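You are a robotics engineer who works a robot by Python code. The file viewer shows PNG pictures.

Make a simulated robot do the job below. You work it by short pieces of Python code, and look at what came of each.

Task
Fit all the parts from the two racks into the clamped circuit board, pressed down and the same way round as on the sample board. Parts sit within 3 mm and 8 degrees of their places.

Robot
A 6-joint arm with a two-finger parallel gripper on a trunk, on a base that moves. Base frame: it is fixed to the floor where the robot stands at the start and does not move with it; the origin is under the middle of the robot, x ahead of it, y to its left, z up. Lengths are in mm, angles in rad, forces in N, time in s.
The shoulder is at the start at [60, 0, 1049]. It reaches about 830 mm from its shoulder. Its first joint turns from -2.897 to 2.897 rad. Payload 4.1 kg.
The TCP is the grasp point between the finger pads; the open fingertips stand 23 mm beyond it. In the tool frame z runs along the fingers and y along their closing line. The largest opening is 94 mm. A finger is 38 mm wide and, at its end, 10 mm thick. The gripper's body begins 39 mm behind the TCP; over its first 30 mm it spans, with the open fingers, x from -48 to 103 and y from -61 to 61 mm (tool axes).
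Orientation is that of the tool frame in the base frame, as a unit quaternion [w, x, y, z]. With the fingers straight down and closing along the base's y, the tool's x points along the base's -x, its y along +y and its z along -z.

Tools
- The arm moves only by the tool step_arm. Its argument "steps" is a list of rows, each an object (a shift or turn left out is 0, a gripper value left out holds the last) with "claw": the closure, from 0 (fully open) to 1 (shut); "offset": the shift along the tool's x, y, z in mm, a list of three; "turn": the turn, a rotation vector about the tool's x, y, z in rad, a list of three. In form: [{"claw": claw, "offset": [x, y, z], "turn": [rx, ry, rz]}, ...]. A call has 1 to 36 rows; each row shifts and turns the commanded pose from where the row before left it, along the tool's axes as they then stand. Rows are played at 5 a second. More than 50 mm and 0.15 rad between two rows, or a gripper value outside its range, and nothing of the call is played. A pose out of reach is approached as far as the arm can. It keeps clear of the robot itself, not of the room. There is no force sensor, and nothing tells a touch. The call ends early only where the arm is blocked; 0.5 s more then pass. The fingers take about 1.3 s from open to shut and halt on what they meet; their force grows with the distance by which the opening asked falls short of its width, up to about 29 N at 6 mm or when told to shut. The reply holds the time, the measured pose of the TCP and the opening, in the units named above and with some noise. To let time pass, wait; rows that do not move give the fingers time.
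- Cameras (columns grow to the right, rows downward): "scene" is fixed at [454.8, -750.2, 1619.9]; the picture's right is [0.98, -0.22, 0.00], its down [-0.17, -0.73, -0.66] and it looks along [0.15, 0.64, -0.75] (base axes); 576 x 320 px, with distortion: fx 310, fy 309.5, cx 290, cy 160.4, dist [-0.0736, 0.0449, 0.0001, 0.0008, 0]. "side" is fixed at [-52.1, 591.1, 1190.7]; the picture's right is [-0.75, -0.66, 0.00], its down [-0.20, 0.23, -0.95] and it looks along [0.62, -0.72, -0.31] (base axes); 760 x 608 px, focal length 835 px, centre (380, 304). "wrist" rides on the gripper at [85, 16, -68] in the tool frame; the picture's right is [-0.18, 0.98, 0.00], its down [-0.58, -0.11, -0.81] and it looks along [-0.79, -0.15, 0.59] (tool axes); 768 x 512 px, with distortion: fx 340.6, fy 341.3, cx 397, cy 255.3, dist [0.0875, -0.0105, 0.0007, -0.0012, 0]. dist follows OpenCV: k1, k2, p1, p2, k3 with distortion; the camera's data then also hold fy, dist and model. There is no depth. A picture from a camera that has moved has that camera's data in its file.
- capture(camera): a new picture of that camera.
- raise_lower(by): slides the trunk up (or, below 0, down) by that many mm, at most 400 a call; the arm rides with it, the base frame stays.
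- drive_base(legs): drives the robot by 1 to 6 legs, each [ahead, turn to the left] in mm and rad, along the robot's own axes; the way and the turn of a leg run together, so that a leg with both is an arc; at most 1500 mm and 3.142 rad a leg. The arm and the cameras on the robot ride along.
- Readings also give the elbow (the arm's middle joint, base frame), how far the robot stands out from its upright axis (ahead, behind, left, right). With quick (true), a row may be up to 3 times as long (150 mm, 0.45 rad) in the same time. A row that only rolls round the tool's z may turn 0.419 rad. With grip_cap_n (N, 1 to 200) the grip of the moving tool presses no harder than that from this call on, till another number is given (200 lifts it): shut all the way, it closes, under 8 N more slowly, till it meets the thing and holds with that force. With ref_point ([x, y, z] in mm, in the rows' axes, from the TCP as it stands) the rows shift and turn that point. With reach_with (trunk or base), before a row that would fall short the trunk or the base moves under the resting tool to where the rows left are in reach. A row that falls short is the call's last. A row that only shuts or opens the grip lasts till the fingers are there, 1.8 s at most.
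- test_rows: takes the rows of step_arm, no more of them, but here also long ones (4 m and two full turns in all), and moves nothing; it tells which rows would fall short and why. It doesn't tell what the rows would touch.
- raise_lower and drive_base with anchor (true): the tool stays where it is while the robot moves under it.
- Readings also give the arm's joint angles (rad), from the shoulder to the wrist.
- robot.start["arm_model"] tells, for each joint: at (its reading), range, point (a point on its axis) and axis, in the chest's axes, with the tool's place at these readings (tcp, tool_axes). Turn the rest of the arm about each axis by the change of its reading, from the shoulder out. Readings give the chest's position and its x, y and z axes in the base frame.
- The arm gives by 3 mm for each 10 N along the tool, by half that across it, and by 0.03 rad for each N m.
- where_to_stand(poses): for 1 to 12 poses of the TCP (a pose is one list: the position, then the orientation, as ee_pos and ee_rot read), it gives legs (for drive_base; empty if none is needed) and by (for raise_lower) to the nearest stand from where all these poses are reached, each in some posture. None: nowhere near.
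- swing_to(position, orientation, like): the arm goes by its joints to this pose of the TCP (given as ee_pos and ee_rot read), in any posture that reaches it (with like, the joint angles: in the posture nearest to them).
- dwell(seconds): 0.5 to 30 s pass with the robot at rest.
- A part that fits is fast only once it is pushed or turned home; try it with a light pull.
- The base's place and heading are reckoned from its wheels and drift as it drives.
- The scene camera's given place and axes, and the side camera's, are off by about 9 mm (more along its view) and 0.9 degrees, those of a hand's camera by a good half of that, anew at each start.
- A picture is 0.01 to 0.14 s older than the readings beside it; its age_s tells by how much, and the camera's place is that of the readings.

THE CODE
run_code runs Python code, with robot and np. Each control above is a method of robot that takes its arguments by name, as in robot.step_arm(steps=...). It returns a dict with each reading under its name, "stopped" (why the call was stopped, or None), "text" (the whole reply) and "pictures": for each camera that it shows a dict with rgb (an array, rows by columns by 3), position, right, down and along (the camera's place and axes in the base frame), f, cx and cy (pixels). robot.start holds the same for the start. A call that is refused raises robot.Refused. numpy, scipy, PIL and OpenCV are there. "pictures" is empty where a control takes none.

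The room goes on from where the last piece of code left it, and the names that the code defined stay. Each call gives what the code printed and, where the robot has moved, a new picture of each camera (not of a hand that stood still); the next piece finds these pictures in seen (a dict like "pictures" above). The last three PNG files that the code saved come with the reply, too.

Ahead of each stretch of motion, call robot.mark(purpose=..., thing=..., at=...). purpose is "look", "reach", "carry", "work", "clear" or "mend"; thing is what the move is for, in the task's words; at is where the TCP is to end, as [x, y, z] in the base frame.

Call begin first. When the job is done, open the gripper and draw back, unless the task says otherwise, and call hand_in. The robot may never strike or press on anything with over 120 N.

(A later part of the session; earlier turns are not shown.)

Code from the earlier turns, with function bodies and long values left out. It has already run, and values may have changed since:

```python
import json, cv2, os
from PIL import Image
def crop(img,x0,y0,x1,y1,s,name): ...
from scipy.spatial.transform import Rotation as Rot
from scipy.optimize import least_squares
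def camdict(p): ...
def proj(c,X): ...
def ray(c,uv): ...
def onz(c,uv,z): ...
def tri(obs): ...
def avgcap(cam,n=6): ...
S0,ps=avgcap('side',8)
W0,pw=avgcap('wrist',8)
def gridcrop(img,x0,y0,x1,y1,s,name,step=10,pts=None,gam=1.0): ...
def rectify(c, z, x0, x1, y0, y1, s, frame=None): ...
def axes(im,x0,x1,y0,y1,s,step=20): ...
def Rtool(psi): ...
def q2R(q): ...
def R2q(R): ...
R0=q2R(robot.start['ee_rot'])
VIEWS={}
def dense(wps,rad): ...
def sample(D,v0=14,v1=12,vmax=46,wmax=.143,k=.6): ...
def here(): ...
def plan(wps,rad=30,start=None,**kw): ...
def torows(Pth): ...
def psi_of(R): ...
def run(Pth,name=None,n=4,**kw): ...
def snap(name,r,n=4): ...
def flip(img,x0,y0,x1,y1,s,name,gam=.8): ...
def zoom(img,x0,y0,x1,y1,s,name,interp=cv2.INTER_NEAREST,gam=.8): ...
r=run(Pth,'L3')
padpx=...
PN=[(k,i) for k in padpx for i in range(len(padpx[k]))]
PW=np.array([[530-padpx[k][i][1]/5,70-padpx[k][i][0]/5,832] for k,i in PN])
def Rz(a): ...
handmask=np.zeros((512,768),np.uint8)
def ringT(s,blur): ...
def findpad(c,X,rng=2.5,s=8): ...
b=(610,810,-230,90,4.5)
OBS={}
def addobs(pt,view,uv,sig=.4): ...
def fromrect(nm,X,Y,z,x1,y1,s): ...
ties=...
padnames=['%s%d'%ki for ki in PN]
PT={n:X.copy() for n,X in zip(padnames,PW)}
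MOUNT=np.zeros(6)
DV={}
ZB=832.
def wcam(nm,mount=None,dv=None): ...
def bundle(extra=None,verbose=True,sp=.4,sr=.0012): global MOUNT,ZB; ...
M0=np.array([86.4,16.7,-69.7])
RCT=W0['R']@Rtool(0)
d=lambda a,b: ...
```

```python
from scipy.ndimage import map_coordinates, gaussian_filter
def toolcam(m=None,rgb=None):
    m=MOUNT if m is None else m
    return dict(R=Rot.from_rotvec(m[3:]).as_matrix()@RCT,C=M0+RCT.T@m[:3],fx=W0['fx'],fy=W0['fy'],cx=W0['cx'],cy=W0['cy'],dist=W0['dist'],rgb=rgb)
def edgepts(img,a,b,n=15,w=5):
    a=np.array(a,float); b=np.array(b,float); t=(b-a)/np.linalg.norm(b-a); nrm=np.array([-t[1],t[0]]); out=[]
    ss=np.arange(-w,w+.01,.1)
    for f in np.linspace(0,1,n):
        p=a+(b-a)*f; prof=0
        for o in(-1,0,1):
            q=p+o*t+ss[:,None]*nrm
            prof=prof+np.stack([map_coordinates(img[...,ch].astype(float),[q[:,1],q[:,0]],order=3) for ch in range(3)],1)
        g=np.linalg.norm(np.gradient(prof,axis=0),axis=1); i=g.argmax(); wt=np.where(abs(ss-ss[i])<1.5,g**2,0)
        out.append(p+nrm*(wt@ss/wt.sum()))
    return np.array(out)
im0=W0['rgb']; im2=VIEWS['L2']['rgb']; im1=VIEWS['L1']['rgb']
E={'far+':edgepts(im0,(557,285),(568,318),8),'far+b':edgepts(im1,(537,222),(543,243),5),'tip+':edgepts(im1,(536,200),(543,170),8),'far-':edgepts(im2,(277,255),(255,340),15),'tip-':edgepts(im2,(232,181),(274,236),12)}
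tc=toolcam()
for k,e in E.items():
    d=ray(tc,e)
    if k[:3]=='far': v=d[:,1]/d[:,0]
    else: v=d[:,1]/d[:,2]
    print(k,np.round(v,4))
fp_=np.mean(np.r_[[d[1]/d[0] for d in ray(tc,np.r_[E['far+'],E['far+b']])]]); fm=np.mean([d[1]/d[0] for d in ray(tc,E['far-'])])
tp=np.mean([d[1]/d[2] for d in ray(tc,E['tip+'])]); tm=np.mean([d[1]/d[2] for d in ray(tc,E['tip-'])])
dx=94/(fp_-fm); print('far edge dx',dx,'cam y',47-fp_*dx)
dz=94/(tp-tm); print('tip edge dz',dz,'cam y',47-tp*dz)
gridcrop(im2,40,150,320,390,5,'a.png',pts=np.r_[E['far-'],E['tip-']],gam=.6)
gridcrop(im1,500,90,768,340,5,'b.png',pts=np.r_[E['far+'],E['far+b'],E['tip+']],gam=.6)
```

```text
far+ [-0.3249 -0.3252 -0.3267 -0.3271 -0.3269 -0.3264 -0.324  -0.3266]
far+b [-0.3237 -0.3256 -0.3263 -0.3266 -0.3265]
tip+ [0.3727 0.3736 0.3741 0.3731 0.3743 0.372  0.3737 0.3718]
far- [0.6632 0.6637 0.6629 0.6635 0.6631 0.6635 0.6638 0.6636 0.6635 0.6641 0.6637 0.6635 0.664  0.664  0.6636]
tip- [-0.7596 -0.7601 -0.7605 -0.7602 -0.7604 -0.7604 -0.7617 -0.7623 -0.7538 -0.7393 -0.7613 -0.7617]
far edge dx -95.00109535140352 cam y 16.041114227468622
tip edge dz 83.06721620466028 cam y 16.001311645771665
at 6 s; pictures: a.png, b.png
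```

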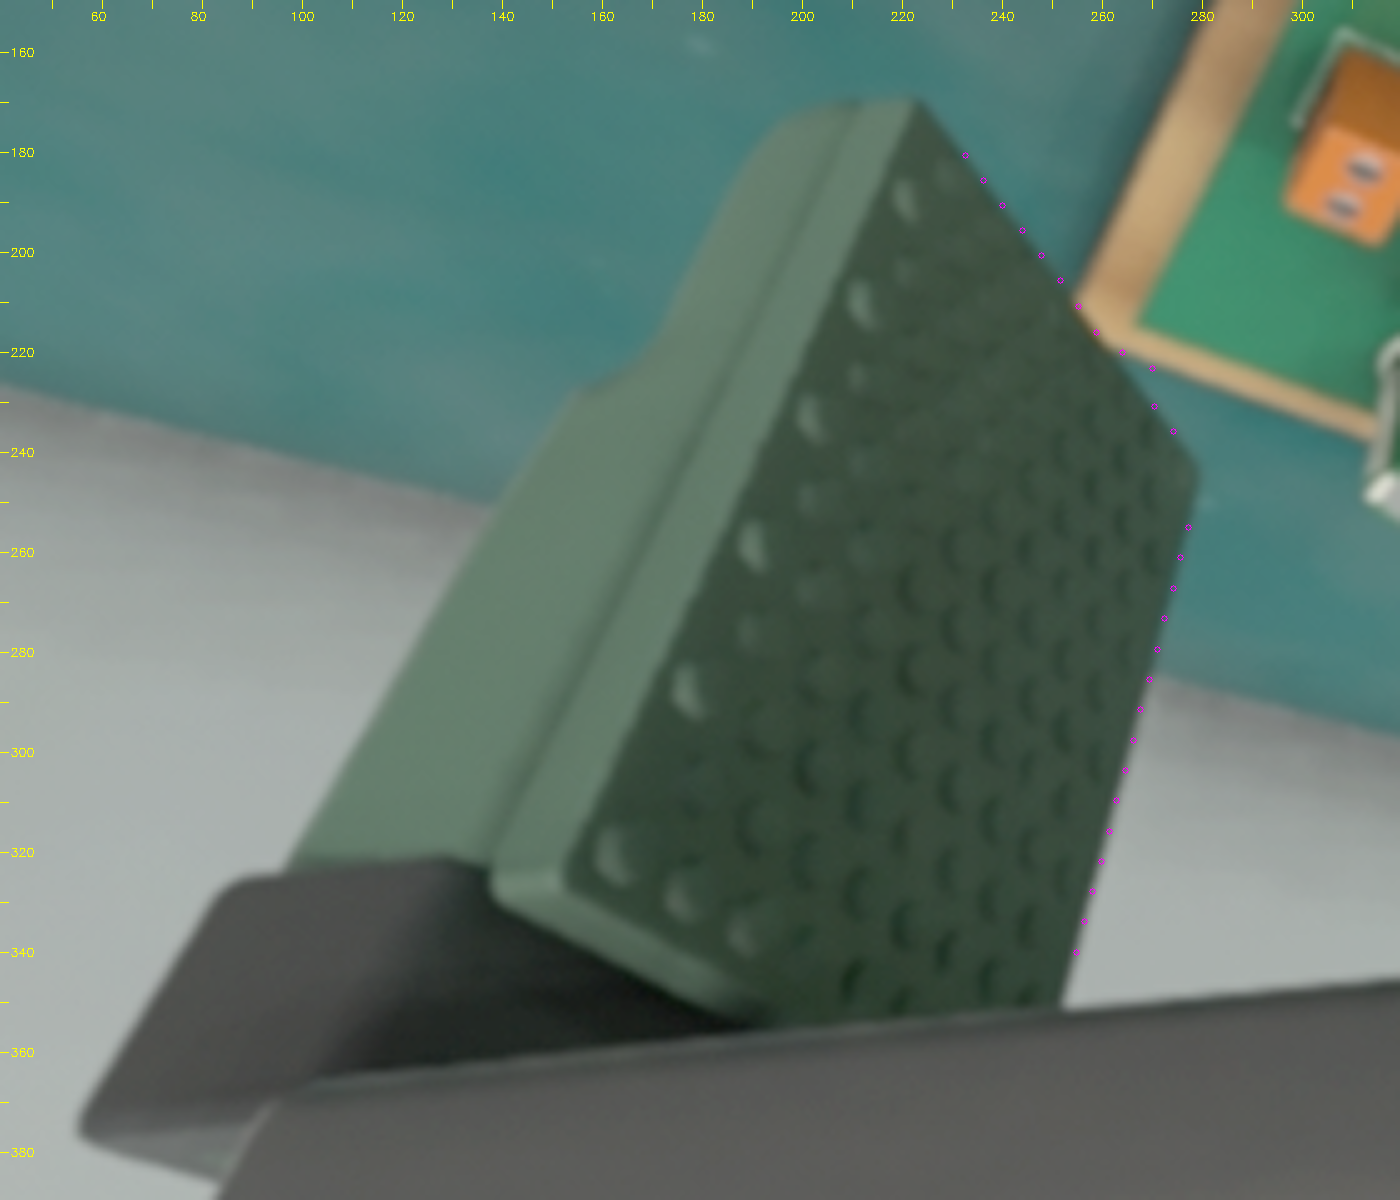

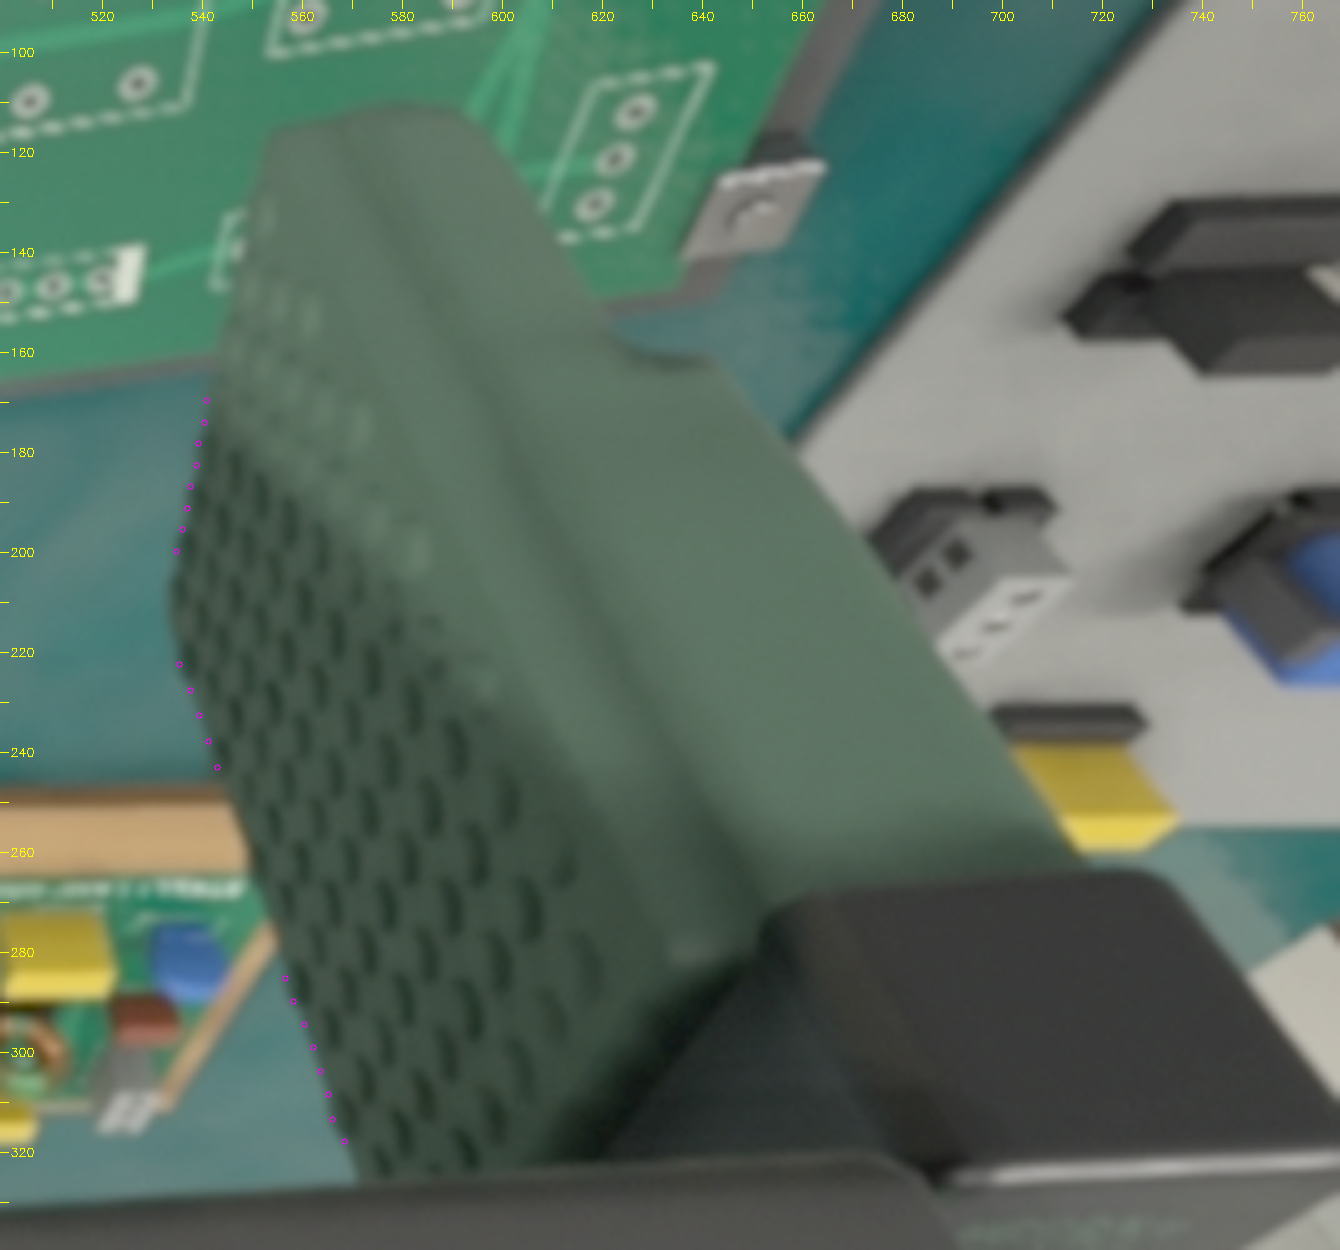

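```python
en=edgepts(im2,(216,183),(160,305),12,w=4)
sl=np.array([d[1]/d[0] for d in ray(tc,en)]); print(np.round(sl,3)); dxn=(-47-16.02)/sl.mean(); print('near dx',dxn,'cam x',-(dxn+dx)/2,'pad width',dxn-dx)
camx=-(dxn+dx)/2
# outer profile of the -y finger on its near side (x=+19)
tc2=dict(tc); tc2['C']=np.array([camx,16.02,23-dz])
for uv in[(210,170),(196,174),(188,184),(171,218),(155,228),(97,322),(85,325),(56,375),(152,324)]:
    d=ray(tc2,np.array(uv,float)); 
    print(uv,[np.round(tc2['C']+d*(x-camx)/d[0],1) for x in(17,19)])
```

```text
[1.079 1.079 1.079 1.078 1.078 1.079 1.078 1.078 1.077 1.078 1.077 1.077]
near dx -58.45811732916631 cam x 76.72960634028492 pad width 36.54297802223721
(210, 170) [array([ 17. , -52.7,  24.8]), array([ 19. , -50.4,  21.9])]
(196, 174) [array([ 17. , -56.8,  23.8]), array([ 19. , -54.4,  20.9])]
(188, 184) [array([ 17. , -57.8,  19.5]), array([ 19. , -55.3,  16.8])]
(171, 218) [array([ 17. , -57.6,   5.8]), array([ 19. , -55.1,   3.6])]
(155, 228) [array([ 17. , -60.8,   2.7]), array([ 19. , -58.3,   0.6])]
(97, 322) [array([ 17. , -61.9, -24.4]), array([ 19. , -59.3, -25.6])]
(85, 325) [array([ 17. , -64.4, -24.9]), array([ 19. , -61.7, -26. ])]
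(56, 375) [array([ 17. , -64. , -35.5]), array([ 19. , -61.3, -36.4])]
(152, 324) [array([ 17. , -48.3, -26.4]), array([ 19. , -46.1, -27.6])]
at 6 s; pictures: none, as the robot has not moved
```

```python
Pth=plan([[505,175,955,1.52,0]])
print(robot.test_rows(steps=torows(Pth))['text'])
robot.mark(purpose='reach',thing='brown fuse in the left rack',at=[505,175,955])
r=run(Pth,'A0')
flip(VIEWS['A0']['rgb'],100,0,700,340,2.6,'a.png')
```

```text
every row is in reach
rows 10 t 8.0 cmd [505.   175.   955.     1.52   0.  ] err [ 0.1  0.3 -0.2] rot err deg [-0.08  0.08 -0.01] gap 94.0 stopped None
at 8 s; pictures: scene, wrist, side, a.png
```

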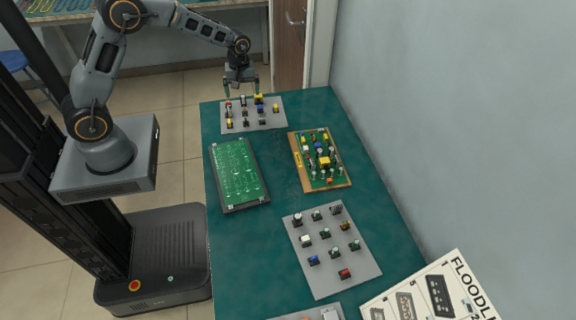

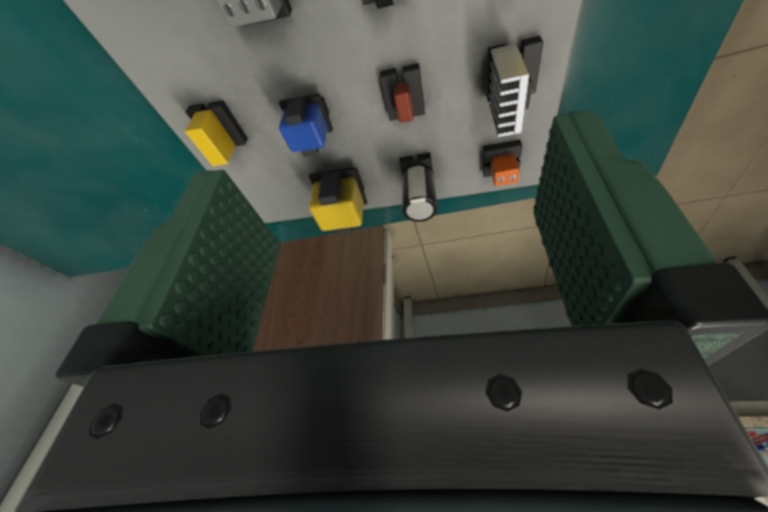

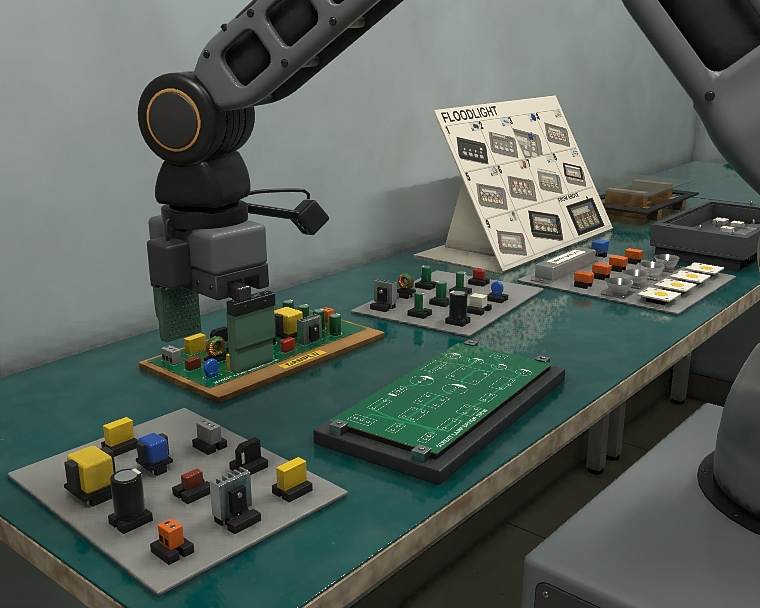

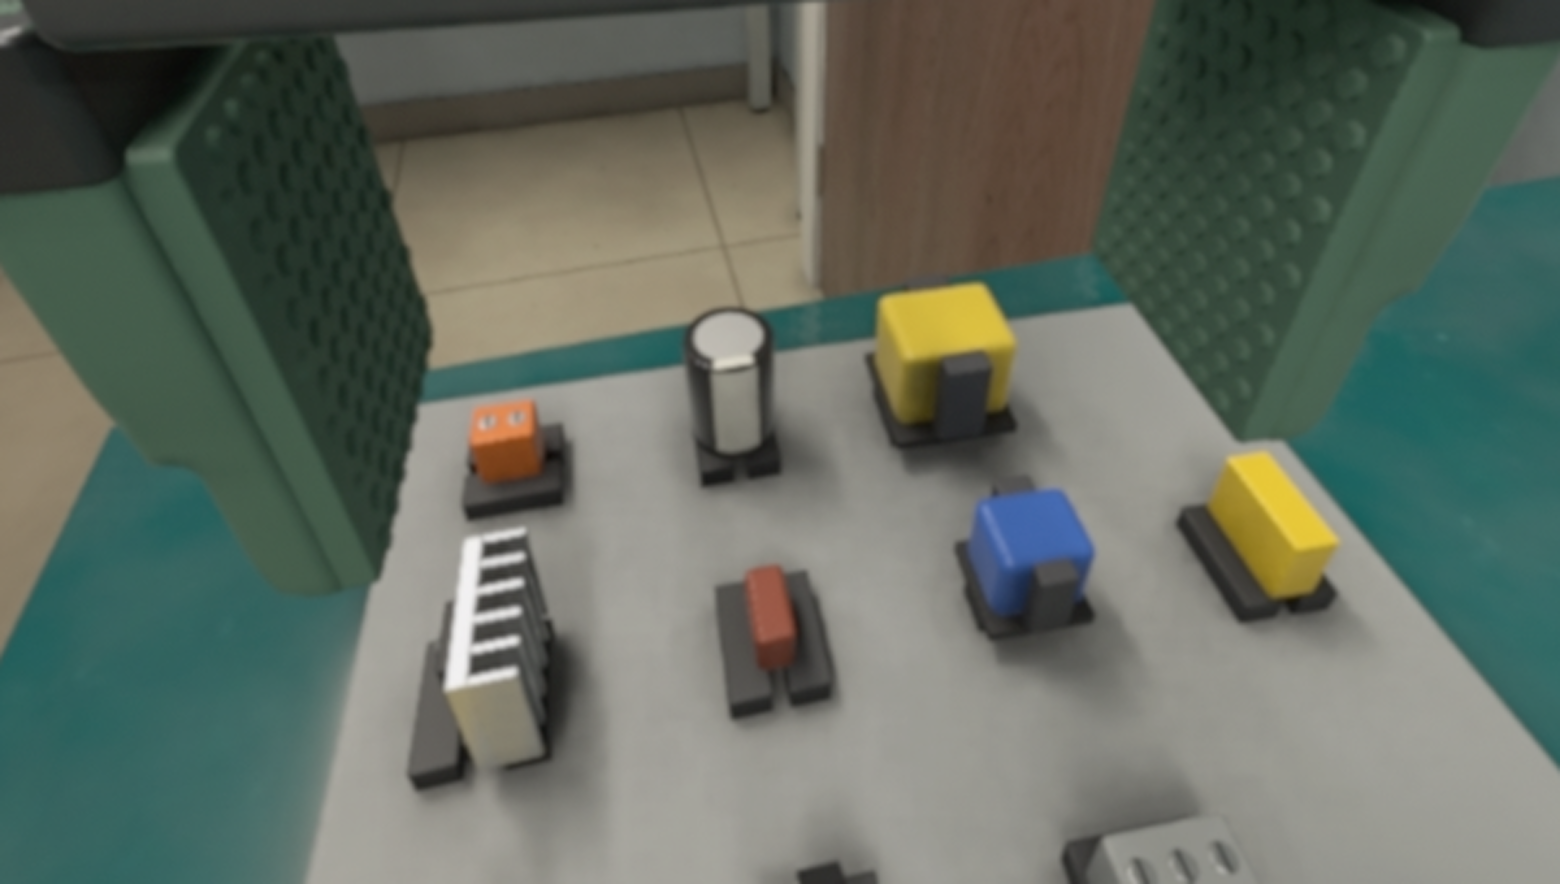

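```python
FIXED={'S':S0}
_wcam=wcam
def wcam(nm,mount=None,dv=None):
    if nm in FIXED:
        c=FIXED[nm]; d=(DV.get(nm,np.zeros(6)) if dv is None else dv)*np.array([30,30,30,15,15,15])
        o=dict(c); o['R']=c['R']@Rot.from_rotvec(d[3:]).as_matrix().T; o['C']=c['C']+d[:3]; return o
    return _wcam(nm,mount,dv)
CAMZ=-61.3
def fingerprior(m):
    p=M0+RCT.T@m[:3]; return np.array([(p[1]-16.02)/.2,(p[2]-CAMZ)/.1])
bundle(fingerprior,False)
# rough side observations from its rectified picture (z=834)
sp_={'grey0':(123,378),'grey1':(126,414),'grey2':(129,451),'fuse0':(142,598),'fuse1':(191,593),'toroid0':(289,546),'toroid2':(293,594),'toroid3':(394,584),'blue1':(562,481),'blue3':(571,570),'capfar0':(676,338),'trafo3':(1002,545),'trafo2':(878,559),'hsnear2':(1018,700),'relay2':(594,763),'relay0':(519,749),'var0':(169,771),'var1':(205,768),'ynear0':(315,774),'ynear1':(413,761),'yfar0':(270,365),'yfar1':(368,354),'orange1':(1283,462),'g10':(1140,692),'hsfar2':(973,272),'red1':(786,726)}
for k,(X,Y) in sp_.items(): addobs(k,'S',proj(S0,np.array([530-Y/5,70-X/5,834])),.6)
addobs('s_g1','S',(334.6,315.0),.7); addobs('s_g2','S',(318.3,310.5),.7); addobs('s_g3','S',(303.0,305.8),.7)
addobs('s_r2','S',(272.3,344.8),2)
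bundle(fingerprior)
print('side shift',DV['S'][:3]*30,np.degrees(DV['S'][3:]*15)); print('camera in tool',M0+RCT.T@MOUNT[:3])
gridcrop(S0['rgb'],50,400,200,570,6,'a.png',gam=.7)
gridcrop(S0['rgb'],160,400,350,560,6,'b.png',gam=.7)
gridcrop(VIEWS['A0']['rgb'],170,0,560,240,4,'c.png',gam=.7)
```

```text
L1 38 rms px 0.08 d [ 0.06  0.06 -0.36] [-0.05  0.02  0.07]
L2 15 rms px 0.14 d [-0.02  0.14 -0.13] [-0.01  0.    0.01]
L3 27 rms px 0.11 d [-0.03 -0.12  0.36] [ 0.01  0.03 -0.05]
S 30 rms px 0.90 d [ 0.14 -0.06  0.12] [ 0.02 -0.    0.  ]
W0 32 rms px 0.10 d [-0.02 -0.08  0.12] [ 0.01 -0.02 -0.03]
mount [ 0.69 -2.47 10.84] [-0.06 -0.32 -0.22] sd [0.24 0.48 0.65] [0.13 0.1  0.12] ZB 824.16 +- 0.80
side shift [ 4.10035966 -1.72681627  3.48832885] [ 0.3583208  -0.05304332  0.01505926]
camera in tool [ 79.11873932  16.04617754 -61.30053127]
at 8 s; pictures: a.png, b.png, c.png
```

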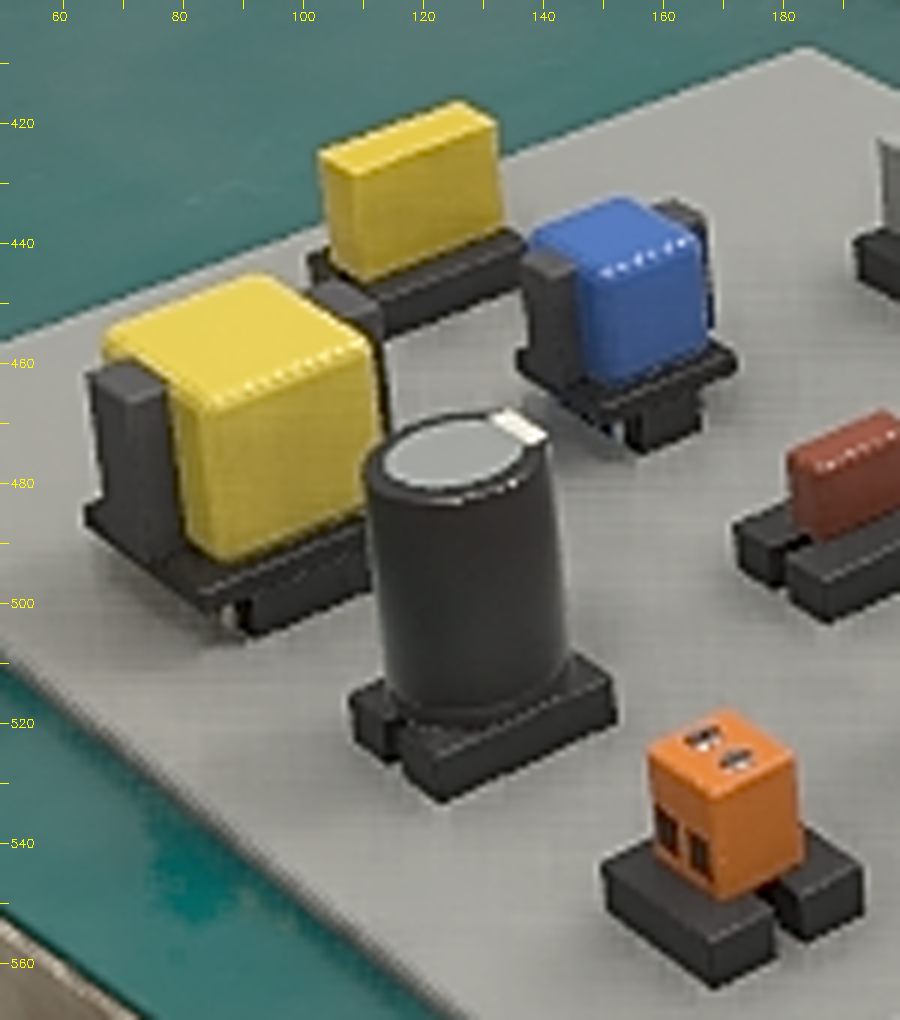

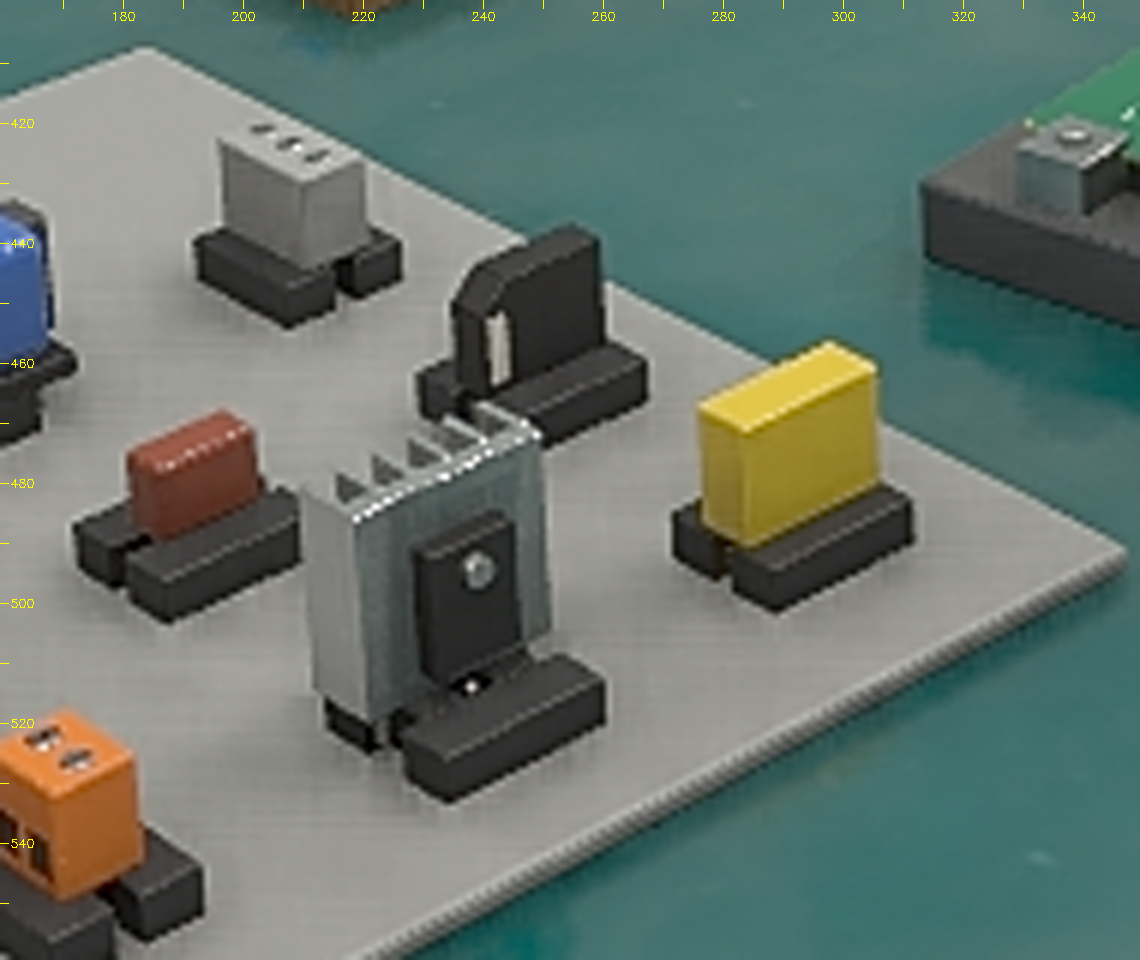

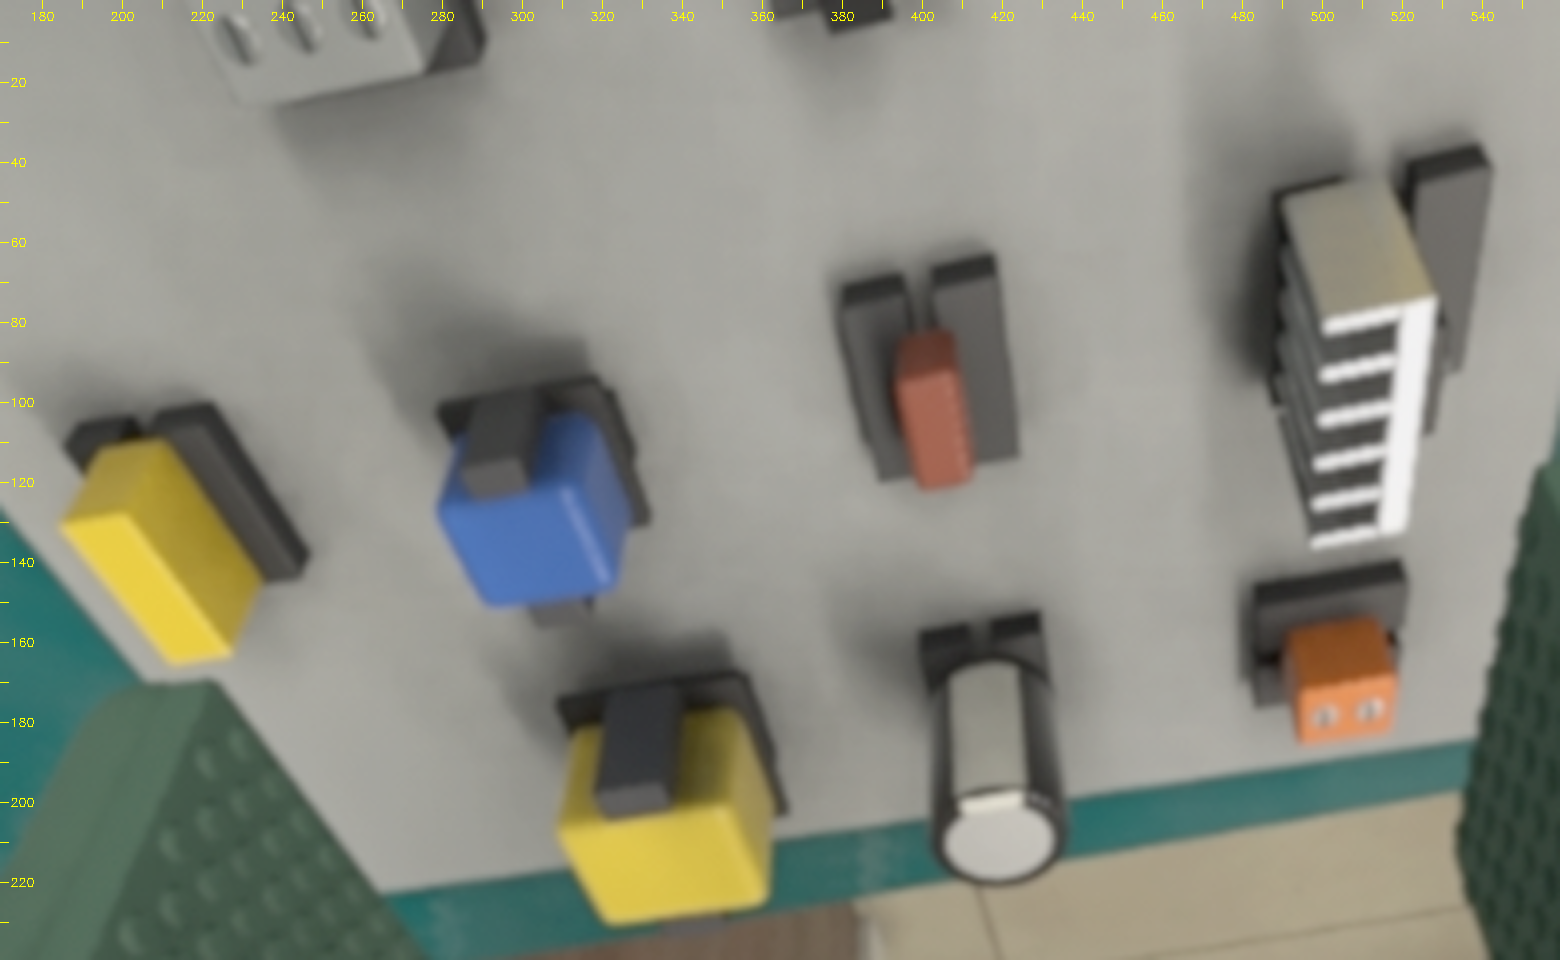

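```python
ca=lambda X,Y:(50+X/6-.5,400+Y/6-.5); cb=lambda X,Y:(160+X/6-.5,400+Y/6-.5); cA=lambda X,Y:(170+X/4-.5,Y/4-.5)
tt={'a_cap':(ca(452,454),cA(1000,842)),'a_caps':(ca(520,426),cA(992,801)),'a_o1':(ca(703,739),cA(1324,716)),'a_o2':(ca(736,760),cA(1370,710)),
'a_y1':(ca(318,151),cA(172,665)),'a_y2':(ca(354,174),cA(233,657)),'a_y3':(ca(497,121),cA(128,511)),'a_y4':(ca(460,99),cA(61,523)),
'a_h1':(cb(355,520),cA(1407,531)),'a_h2':(cb(542,431),cA(1436,297)),'a_g1':(cb(263,129),cA(240,40)),'a_g2':(cb(290,143),cA(308,28)),'a_g3':(cb(317,157),cA(374,15)),'a_fb':(cb(166,586),cA(1019,457)),
'a_ob':(ca(863,868),cA(1407,578)),'a_hb':(cb(606,680),cA(1492,164))}
for k,(a,b_) in tt.items(): addobs(k,'S',a,.5); addobs(k,'A0',b_,.5)
bundle(fingerprior)
print('side shift',DV['S'][:3]*30,np.degrees(DV['S'][3:]*15)); print('camera in tool',M0+RCT.T@MOUNT[:3])
for k in tt: print(k,np.round(PT[k],1),np.round(proj(wcam('S'),PT[k])-OBS[k]['S'][0],1))
for k,o in OBS.items():
    if 'S' in o and k in PT and k not in tt:
        e=proj(wcam('S'),PT[k])-o['S'][0]
        if np.abs(e).max()>1: print('  bad',k,np.round(e,1))
for k in ties: print(k,np.round(PT[k],1))
```

```text
A0 16 rms px 0.13 d [-0.01 -0.06  0.12] [-0.02 -0.02  0.05]
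L1 38 rms px 0.08 d [ 0.04  0.15 -0.35] [-0.03  0.02  0.06]
L2 15 rms px 0.14 d [ 0.    0.06 -0.16] [-0.01  0.    0.01]
L3 27 rms px 0.11 d [-0.03 -0.04  0.23] [ 0.03  0.04 -0.08]
S 46 rms px 0.78 d [0.21 0.02 0.1 ] [ 0.02  0.   -0.01]
W0 32 rms px 0.10 d [-0.   -0.12  0.15] [ 0.02 -0.02 -0.04]
mount [ 0.7  -2.46 10.85] [-0.13 -0.32 -0.25] sd [0.24 0.44 0.59] [0.13 0.09 0.09] ZB 823.81 +- 0.73
side shift [6.29071078 0.59172804 2.95096669] [ 0.2864441   0.01287925 -0.15901468]
camera in tool [ 79.09819693  16.04743607 -61.30055444]
a_cap [508.7 270.9 849.1] [0. 0.]
a_caps [508.2 260.6 849.3] [-0.1 -0. ]
a_o1 [450.6 273.5 830.1] [-0. -0.]
a_o2 [442.9 273.8 830.4] [-0. -0.]
a_y1 [635.  215.5 833.2] [0.1 0.1]
a_y2 [624.4 216.  833.1] [-0.3 -0.3]
a_y3 [622.9 190.2 832.9] [0.1 0.1]
a_y4 [633.5 189.9 833.2] [0.4 0.4]
a_h1 [442.5 227.9 845.1] [-0.2 -0.1]
a_h2 [441.3 195.8 845.2] [0. 0.]
a_g1 [572.  143.8 830.5] [0.1 0. ]
a_g2 [563.9 144.3 830.6] [0.3 0.1]
a_g3 [556.1 144.7 830.7] [0.5 0.2]
a_fb [495.  223.1 812.4] [-0.7 -0.3]
a_ob [433.8 262.2 812.2] [-0. -0.]
a_hb [427.3 198.6 812.6] [-0.1 -0. ]
  bad s_r2 [-6.5 -3.1]
s_fr [ 793.6 -205.5  808. ]
s_l1 [ 663.8 -106.   806.1]
s_l2 [ 650.3 -106.6  807.1]
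s_o1 [ 734.1 -191.2  827.5]
s_o2 [ 726.7 -191.2  827.5]
s_g1 [ 685.7 -160.4  836. ]
s_g2 [ 716.6 -160.8  835.8]
s_g3 [ 746.6 -161.4  836. ]
s_oo1 [ 722.1 -198.4  809.8]
s_oo2 [ 722.7 -183.2  809. ]
s_hp [ 683.1 -119.3  809.3]
s_r1 [700.6 -24.9 824. ]
s_r2 [698.4 -50.2 826.8]
s_t [ 714.8 -141.2  810.5]
s_b [721.3 -53.5 809.4]
at 8 s; pictures: none, as the robot has not moved
```

```python
del OBS['s_r2']
rows_=[['capfar0','bridge1','bridge2','yfar0','yfar1'],['fuse0','fuse1','capmid0'],['ynear1','relay0','red0','red1'],['trafo0','trafo1'],['trafo2','trafo3']]
V_=np.concatenate([np.array([PT[n][:2] for n in r_])-np.mean([PT[n][:2] for n in r_],0) for r_ in rows_])
u=np.linalg.svd(V_)[2][0]; u*=-np.sign(u[1]); TH=np.arctan2(u[1],u[0]); print('theta',np.degrees(TH))
BO=np.r_[(PT['capmid0'])[:2],ZB]
toB=lambda X:(np.asarray(X)-BO)@Rz(TH)
for k in padpx: print(k,[tuple(np.round(toB(PT['%s%d'%(k,i)])[:2],2).tolist()) if '%s%d'%(k,i) in OBS else None for i in range(len(padpx[k]))])
def rectB(c,u0,u1,v0,v1,s,z=0,O=None,th=None,gam=.8,step=10):
    O=BO if O is None else O; th=TH if th is None else th
    U,V=np.meshgrid(u0+(np.arange(int((u1-u0)*s))+.5)/s,v1-(np.arange(int((v1-v0)*s))+.5)/s)
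    Pw=np.stack([U,V,0*U+z],-1)@Rz(th).T+O
    uv=proj(c,Pw).astype(np.float32); Yc=(Pw-c['C'])@c['R'].T
    im=cv2.remap((255*(c['rgb']/255.)**gam).astype(np.uint8),uv[...,0],uv[...,1],cv2.INTER_CUBIC)
    im[np.hypot(Yc[...,0],Yc[...,1])>1.7*Yc[...,2]]=0
    for a in range(int(np.ceil(u0/step))*step,int(u1)+1,step):
        X=int((a-u0)*s); cv2.line(im,(X,0),(X,8),(255,255,0),1); cv2.putText(im,str(a),(X-10,20),cv2.FONT_HERSHEY_SIMPLEX,.4,(255,255,0),1)
    for a in range(int(np.ceil(v0/step))*step,int(v1)+1,step):
        Y=int((v1-a)*s); cv2.line(im,(0,Y),(8,Y),(255,255,0),1); cv2.putText(im,str(a),(10,Y+4),cv2.FONT_HERSHEY_SIMPLEX,.4,(255,255,0),1)
    return im
Image.fromarray(rectB(wcam('L1'),-130,10,-60,60,10)).save('a.png')
Image.fromarray(rectB(wcam('L1'),0,140,-60,60,10)).save('b.png')
Image.fromarray(rectB(wcam('L3'),-70,90,-20,60,10)).save('c.png')
```

```text
theta -84.82716916607892
grey [(-114.2, 44.91), (-114.05, 37.33), (-113.82, 29.79)]
yfar [(-83.8, 44.56), (-63.96, 44.31)]
bridge [None, (-35.21, 47.44), (-27.7, 47.64)]
capfar [(-1.02, 41.96), None]
hsfar [(34.44, 48.95), (46.9, 44.72), (59.32, 49.52)]
g4 [(84.14, 51.71), None]
g3 [(85.02, 21.05), None]
g2 [(85.68, -8.95), None]
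g1 [(86.35, -39.93), None]
orange [(118.79, 10.56), (119.08, 3.25)]
fuse [(-114.11, -0.81), (-104.15, -0.46)]
toroid [(-83.28, 7.13), (-63.13, 7.41), (-83.09, -2.89), (-62.82, -2.59)]
blue [(-41.88, 13.97), (-26.81, 14.36), (-41.48, -4.03), (-26.4, -3.72)]
capmid [(0.0, 0.0), None]
trafo [(35.0, 20.89), (60.09, 21.43), (35.71, -7.27), (60.76, -6.54)]
var [(-112.04, -36.52), (-104.39, -36.63)]
ynear [(-82.45, -40.08), (-62.11, -39.52)]
relay [(-40.57, -38.99), (-25.67, -33.61), (-25.46, -43.62)]
red [(-1.54, -40.09), (13.48, -39.7)]
hsnear [(36.43, -39.19), (49.07, -43.32), (61.55, -38.51)]
at 8 s; pictures: a.png, b.png, c.png
```

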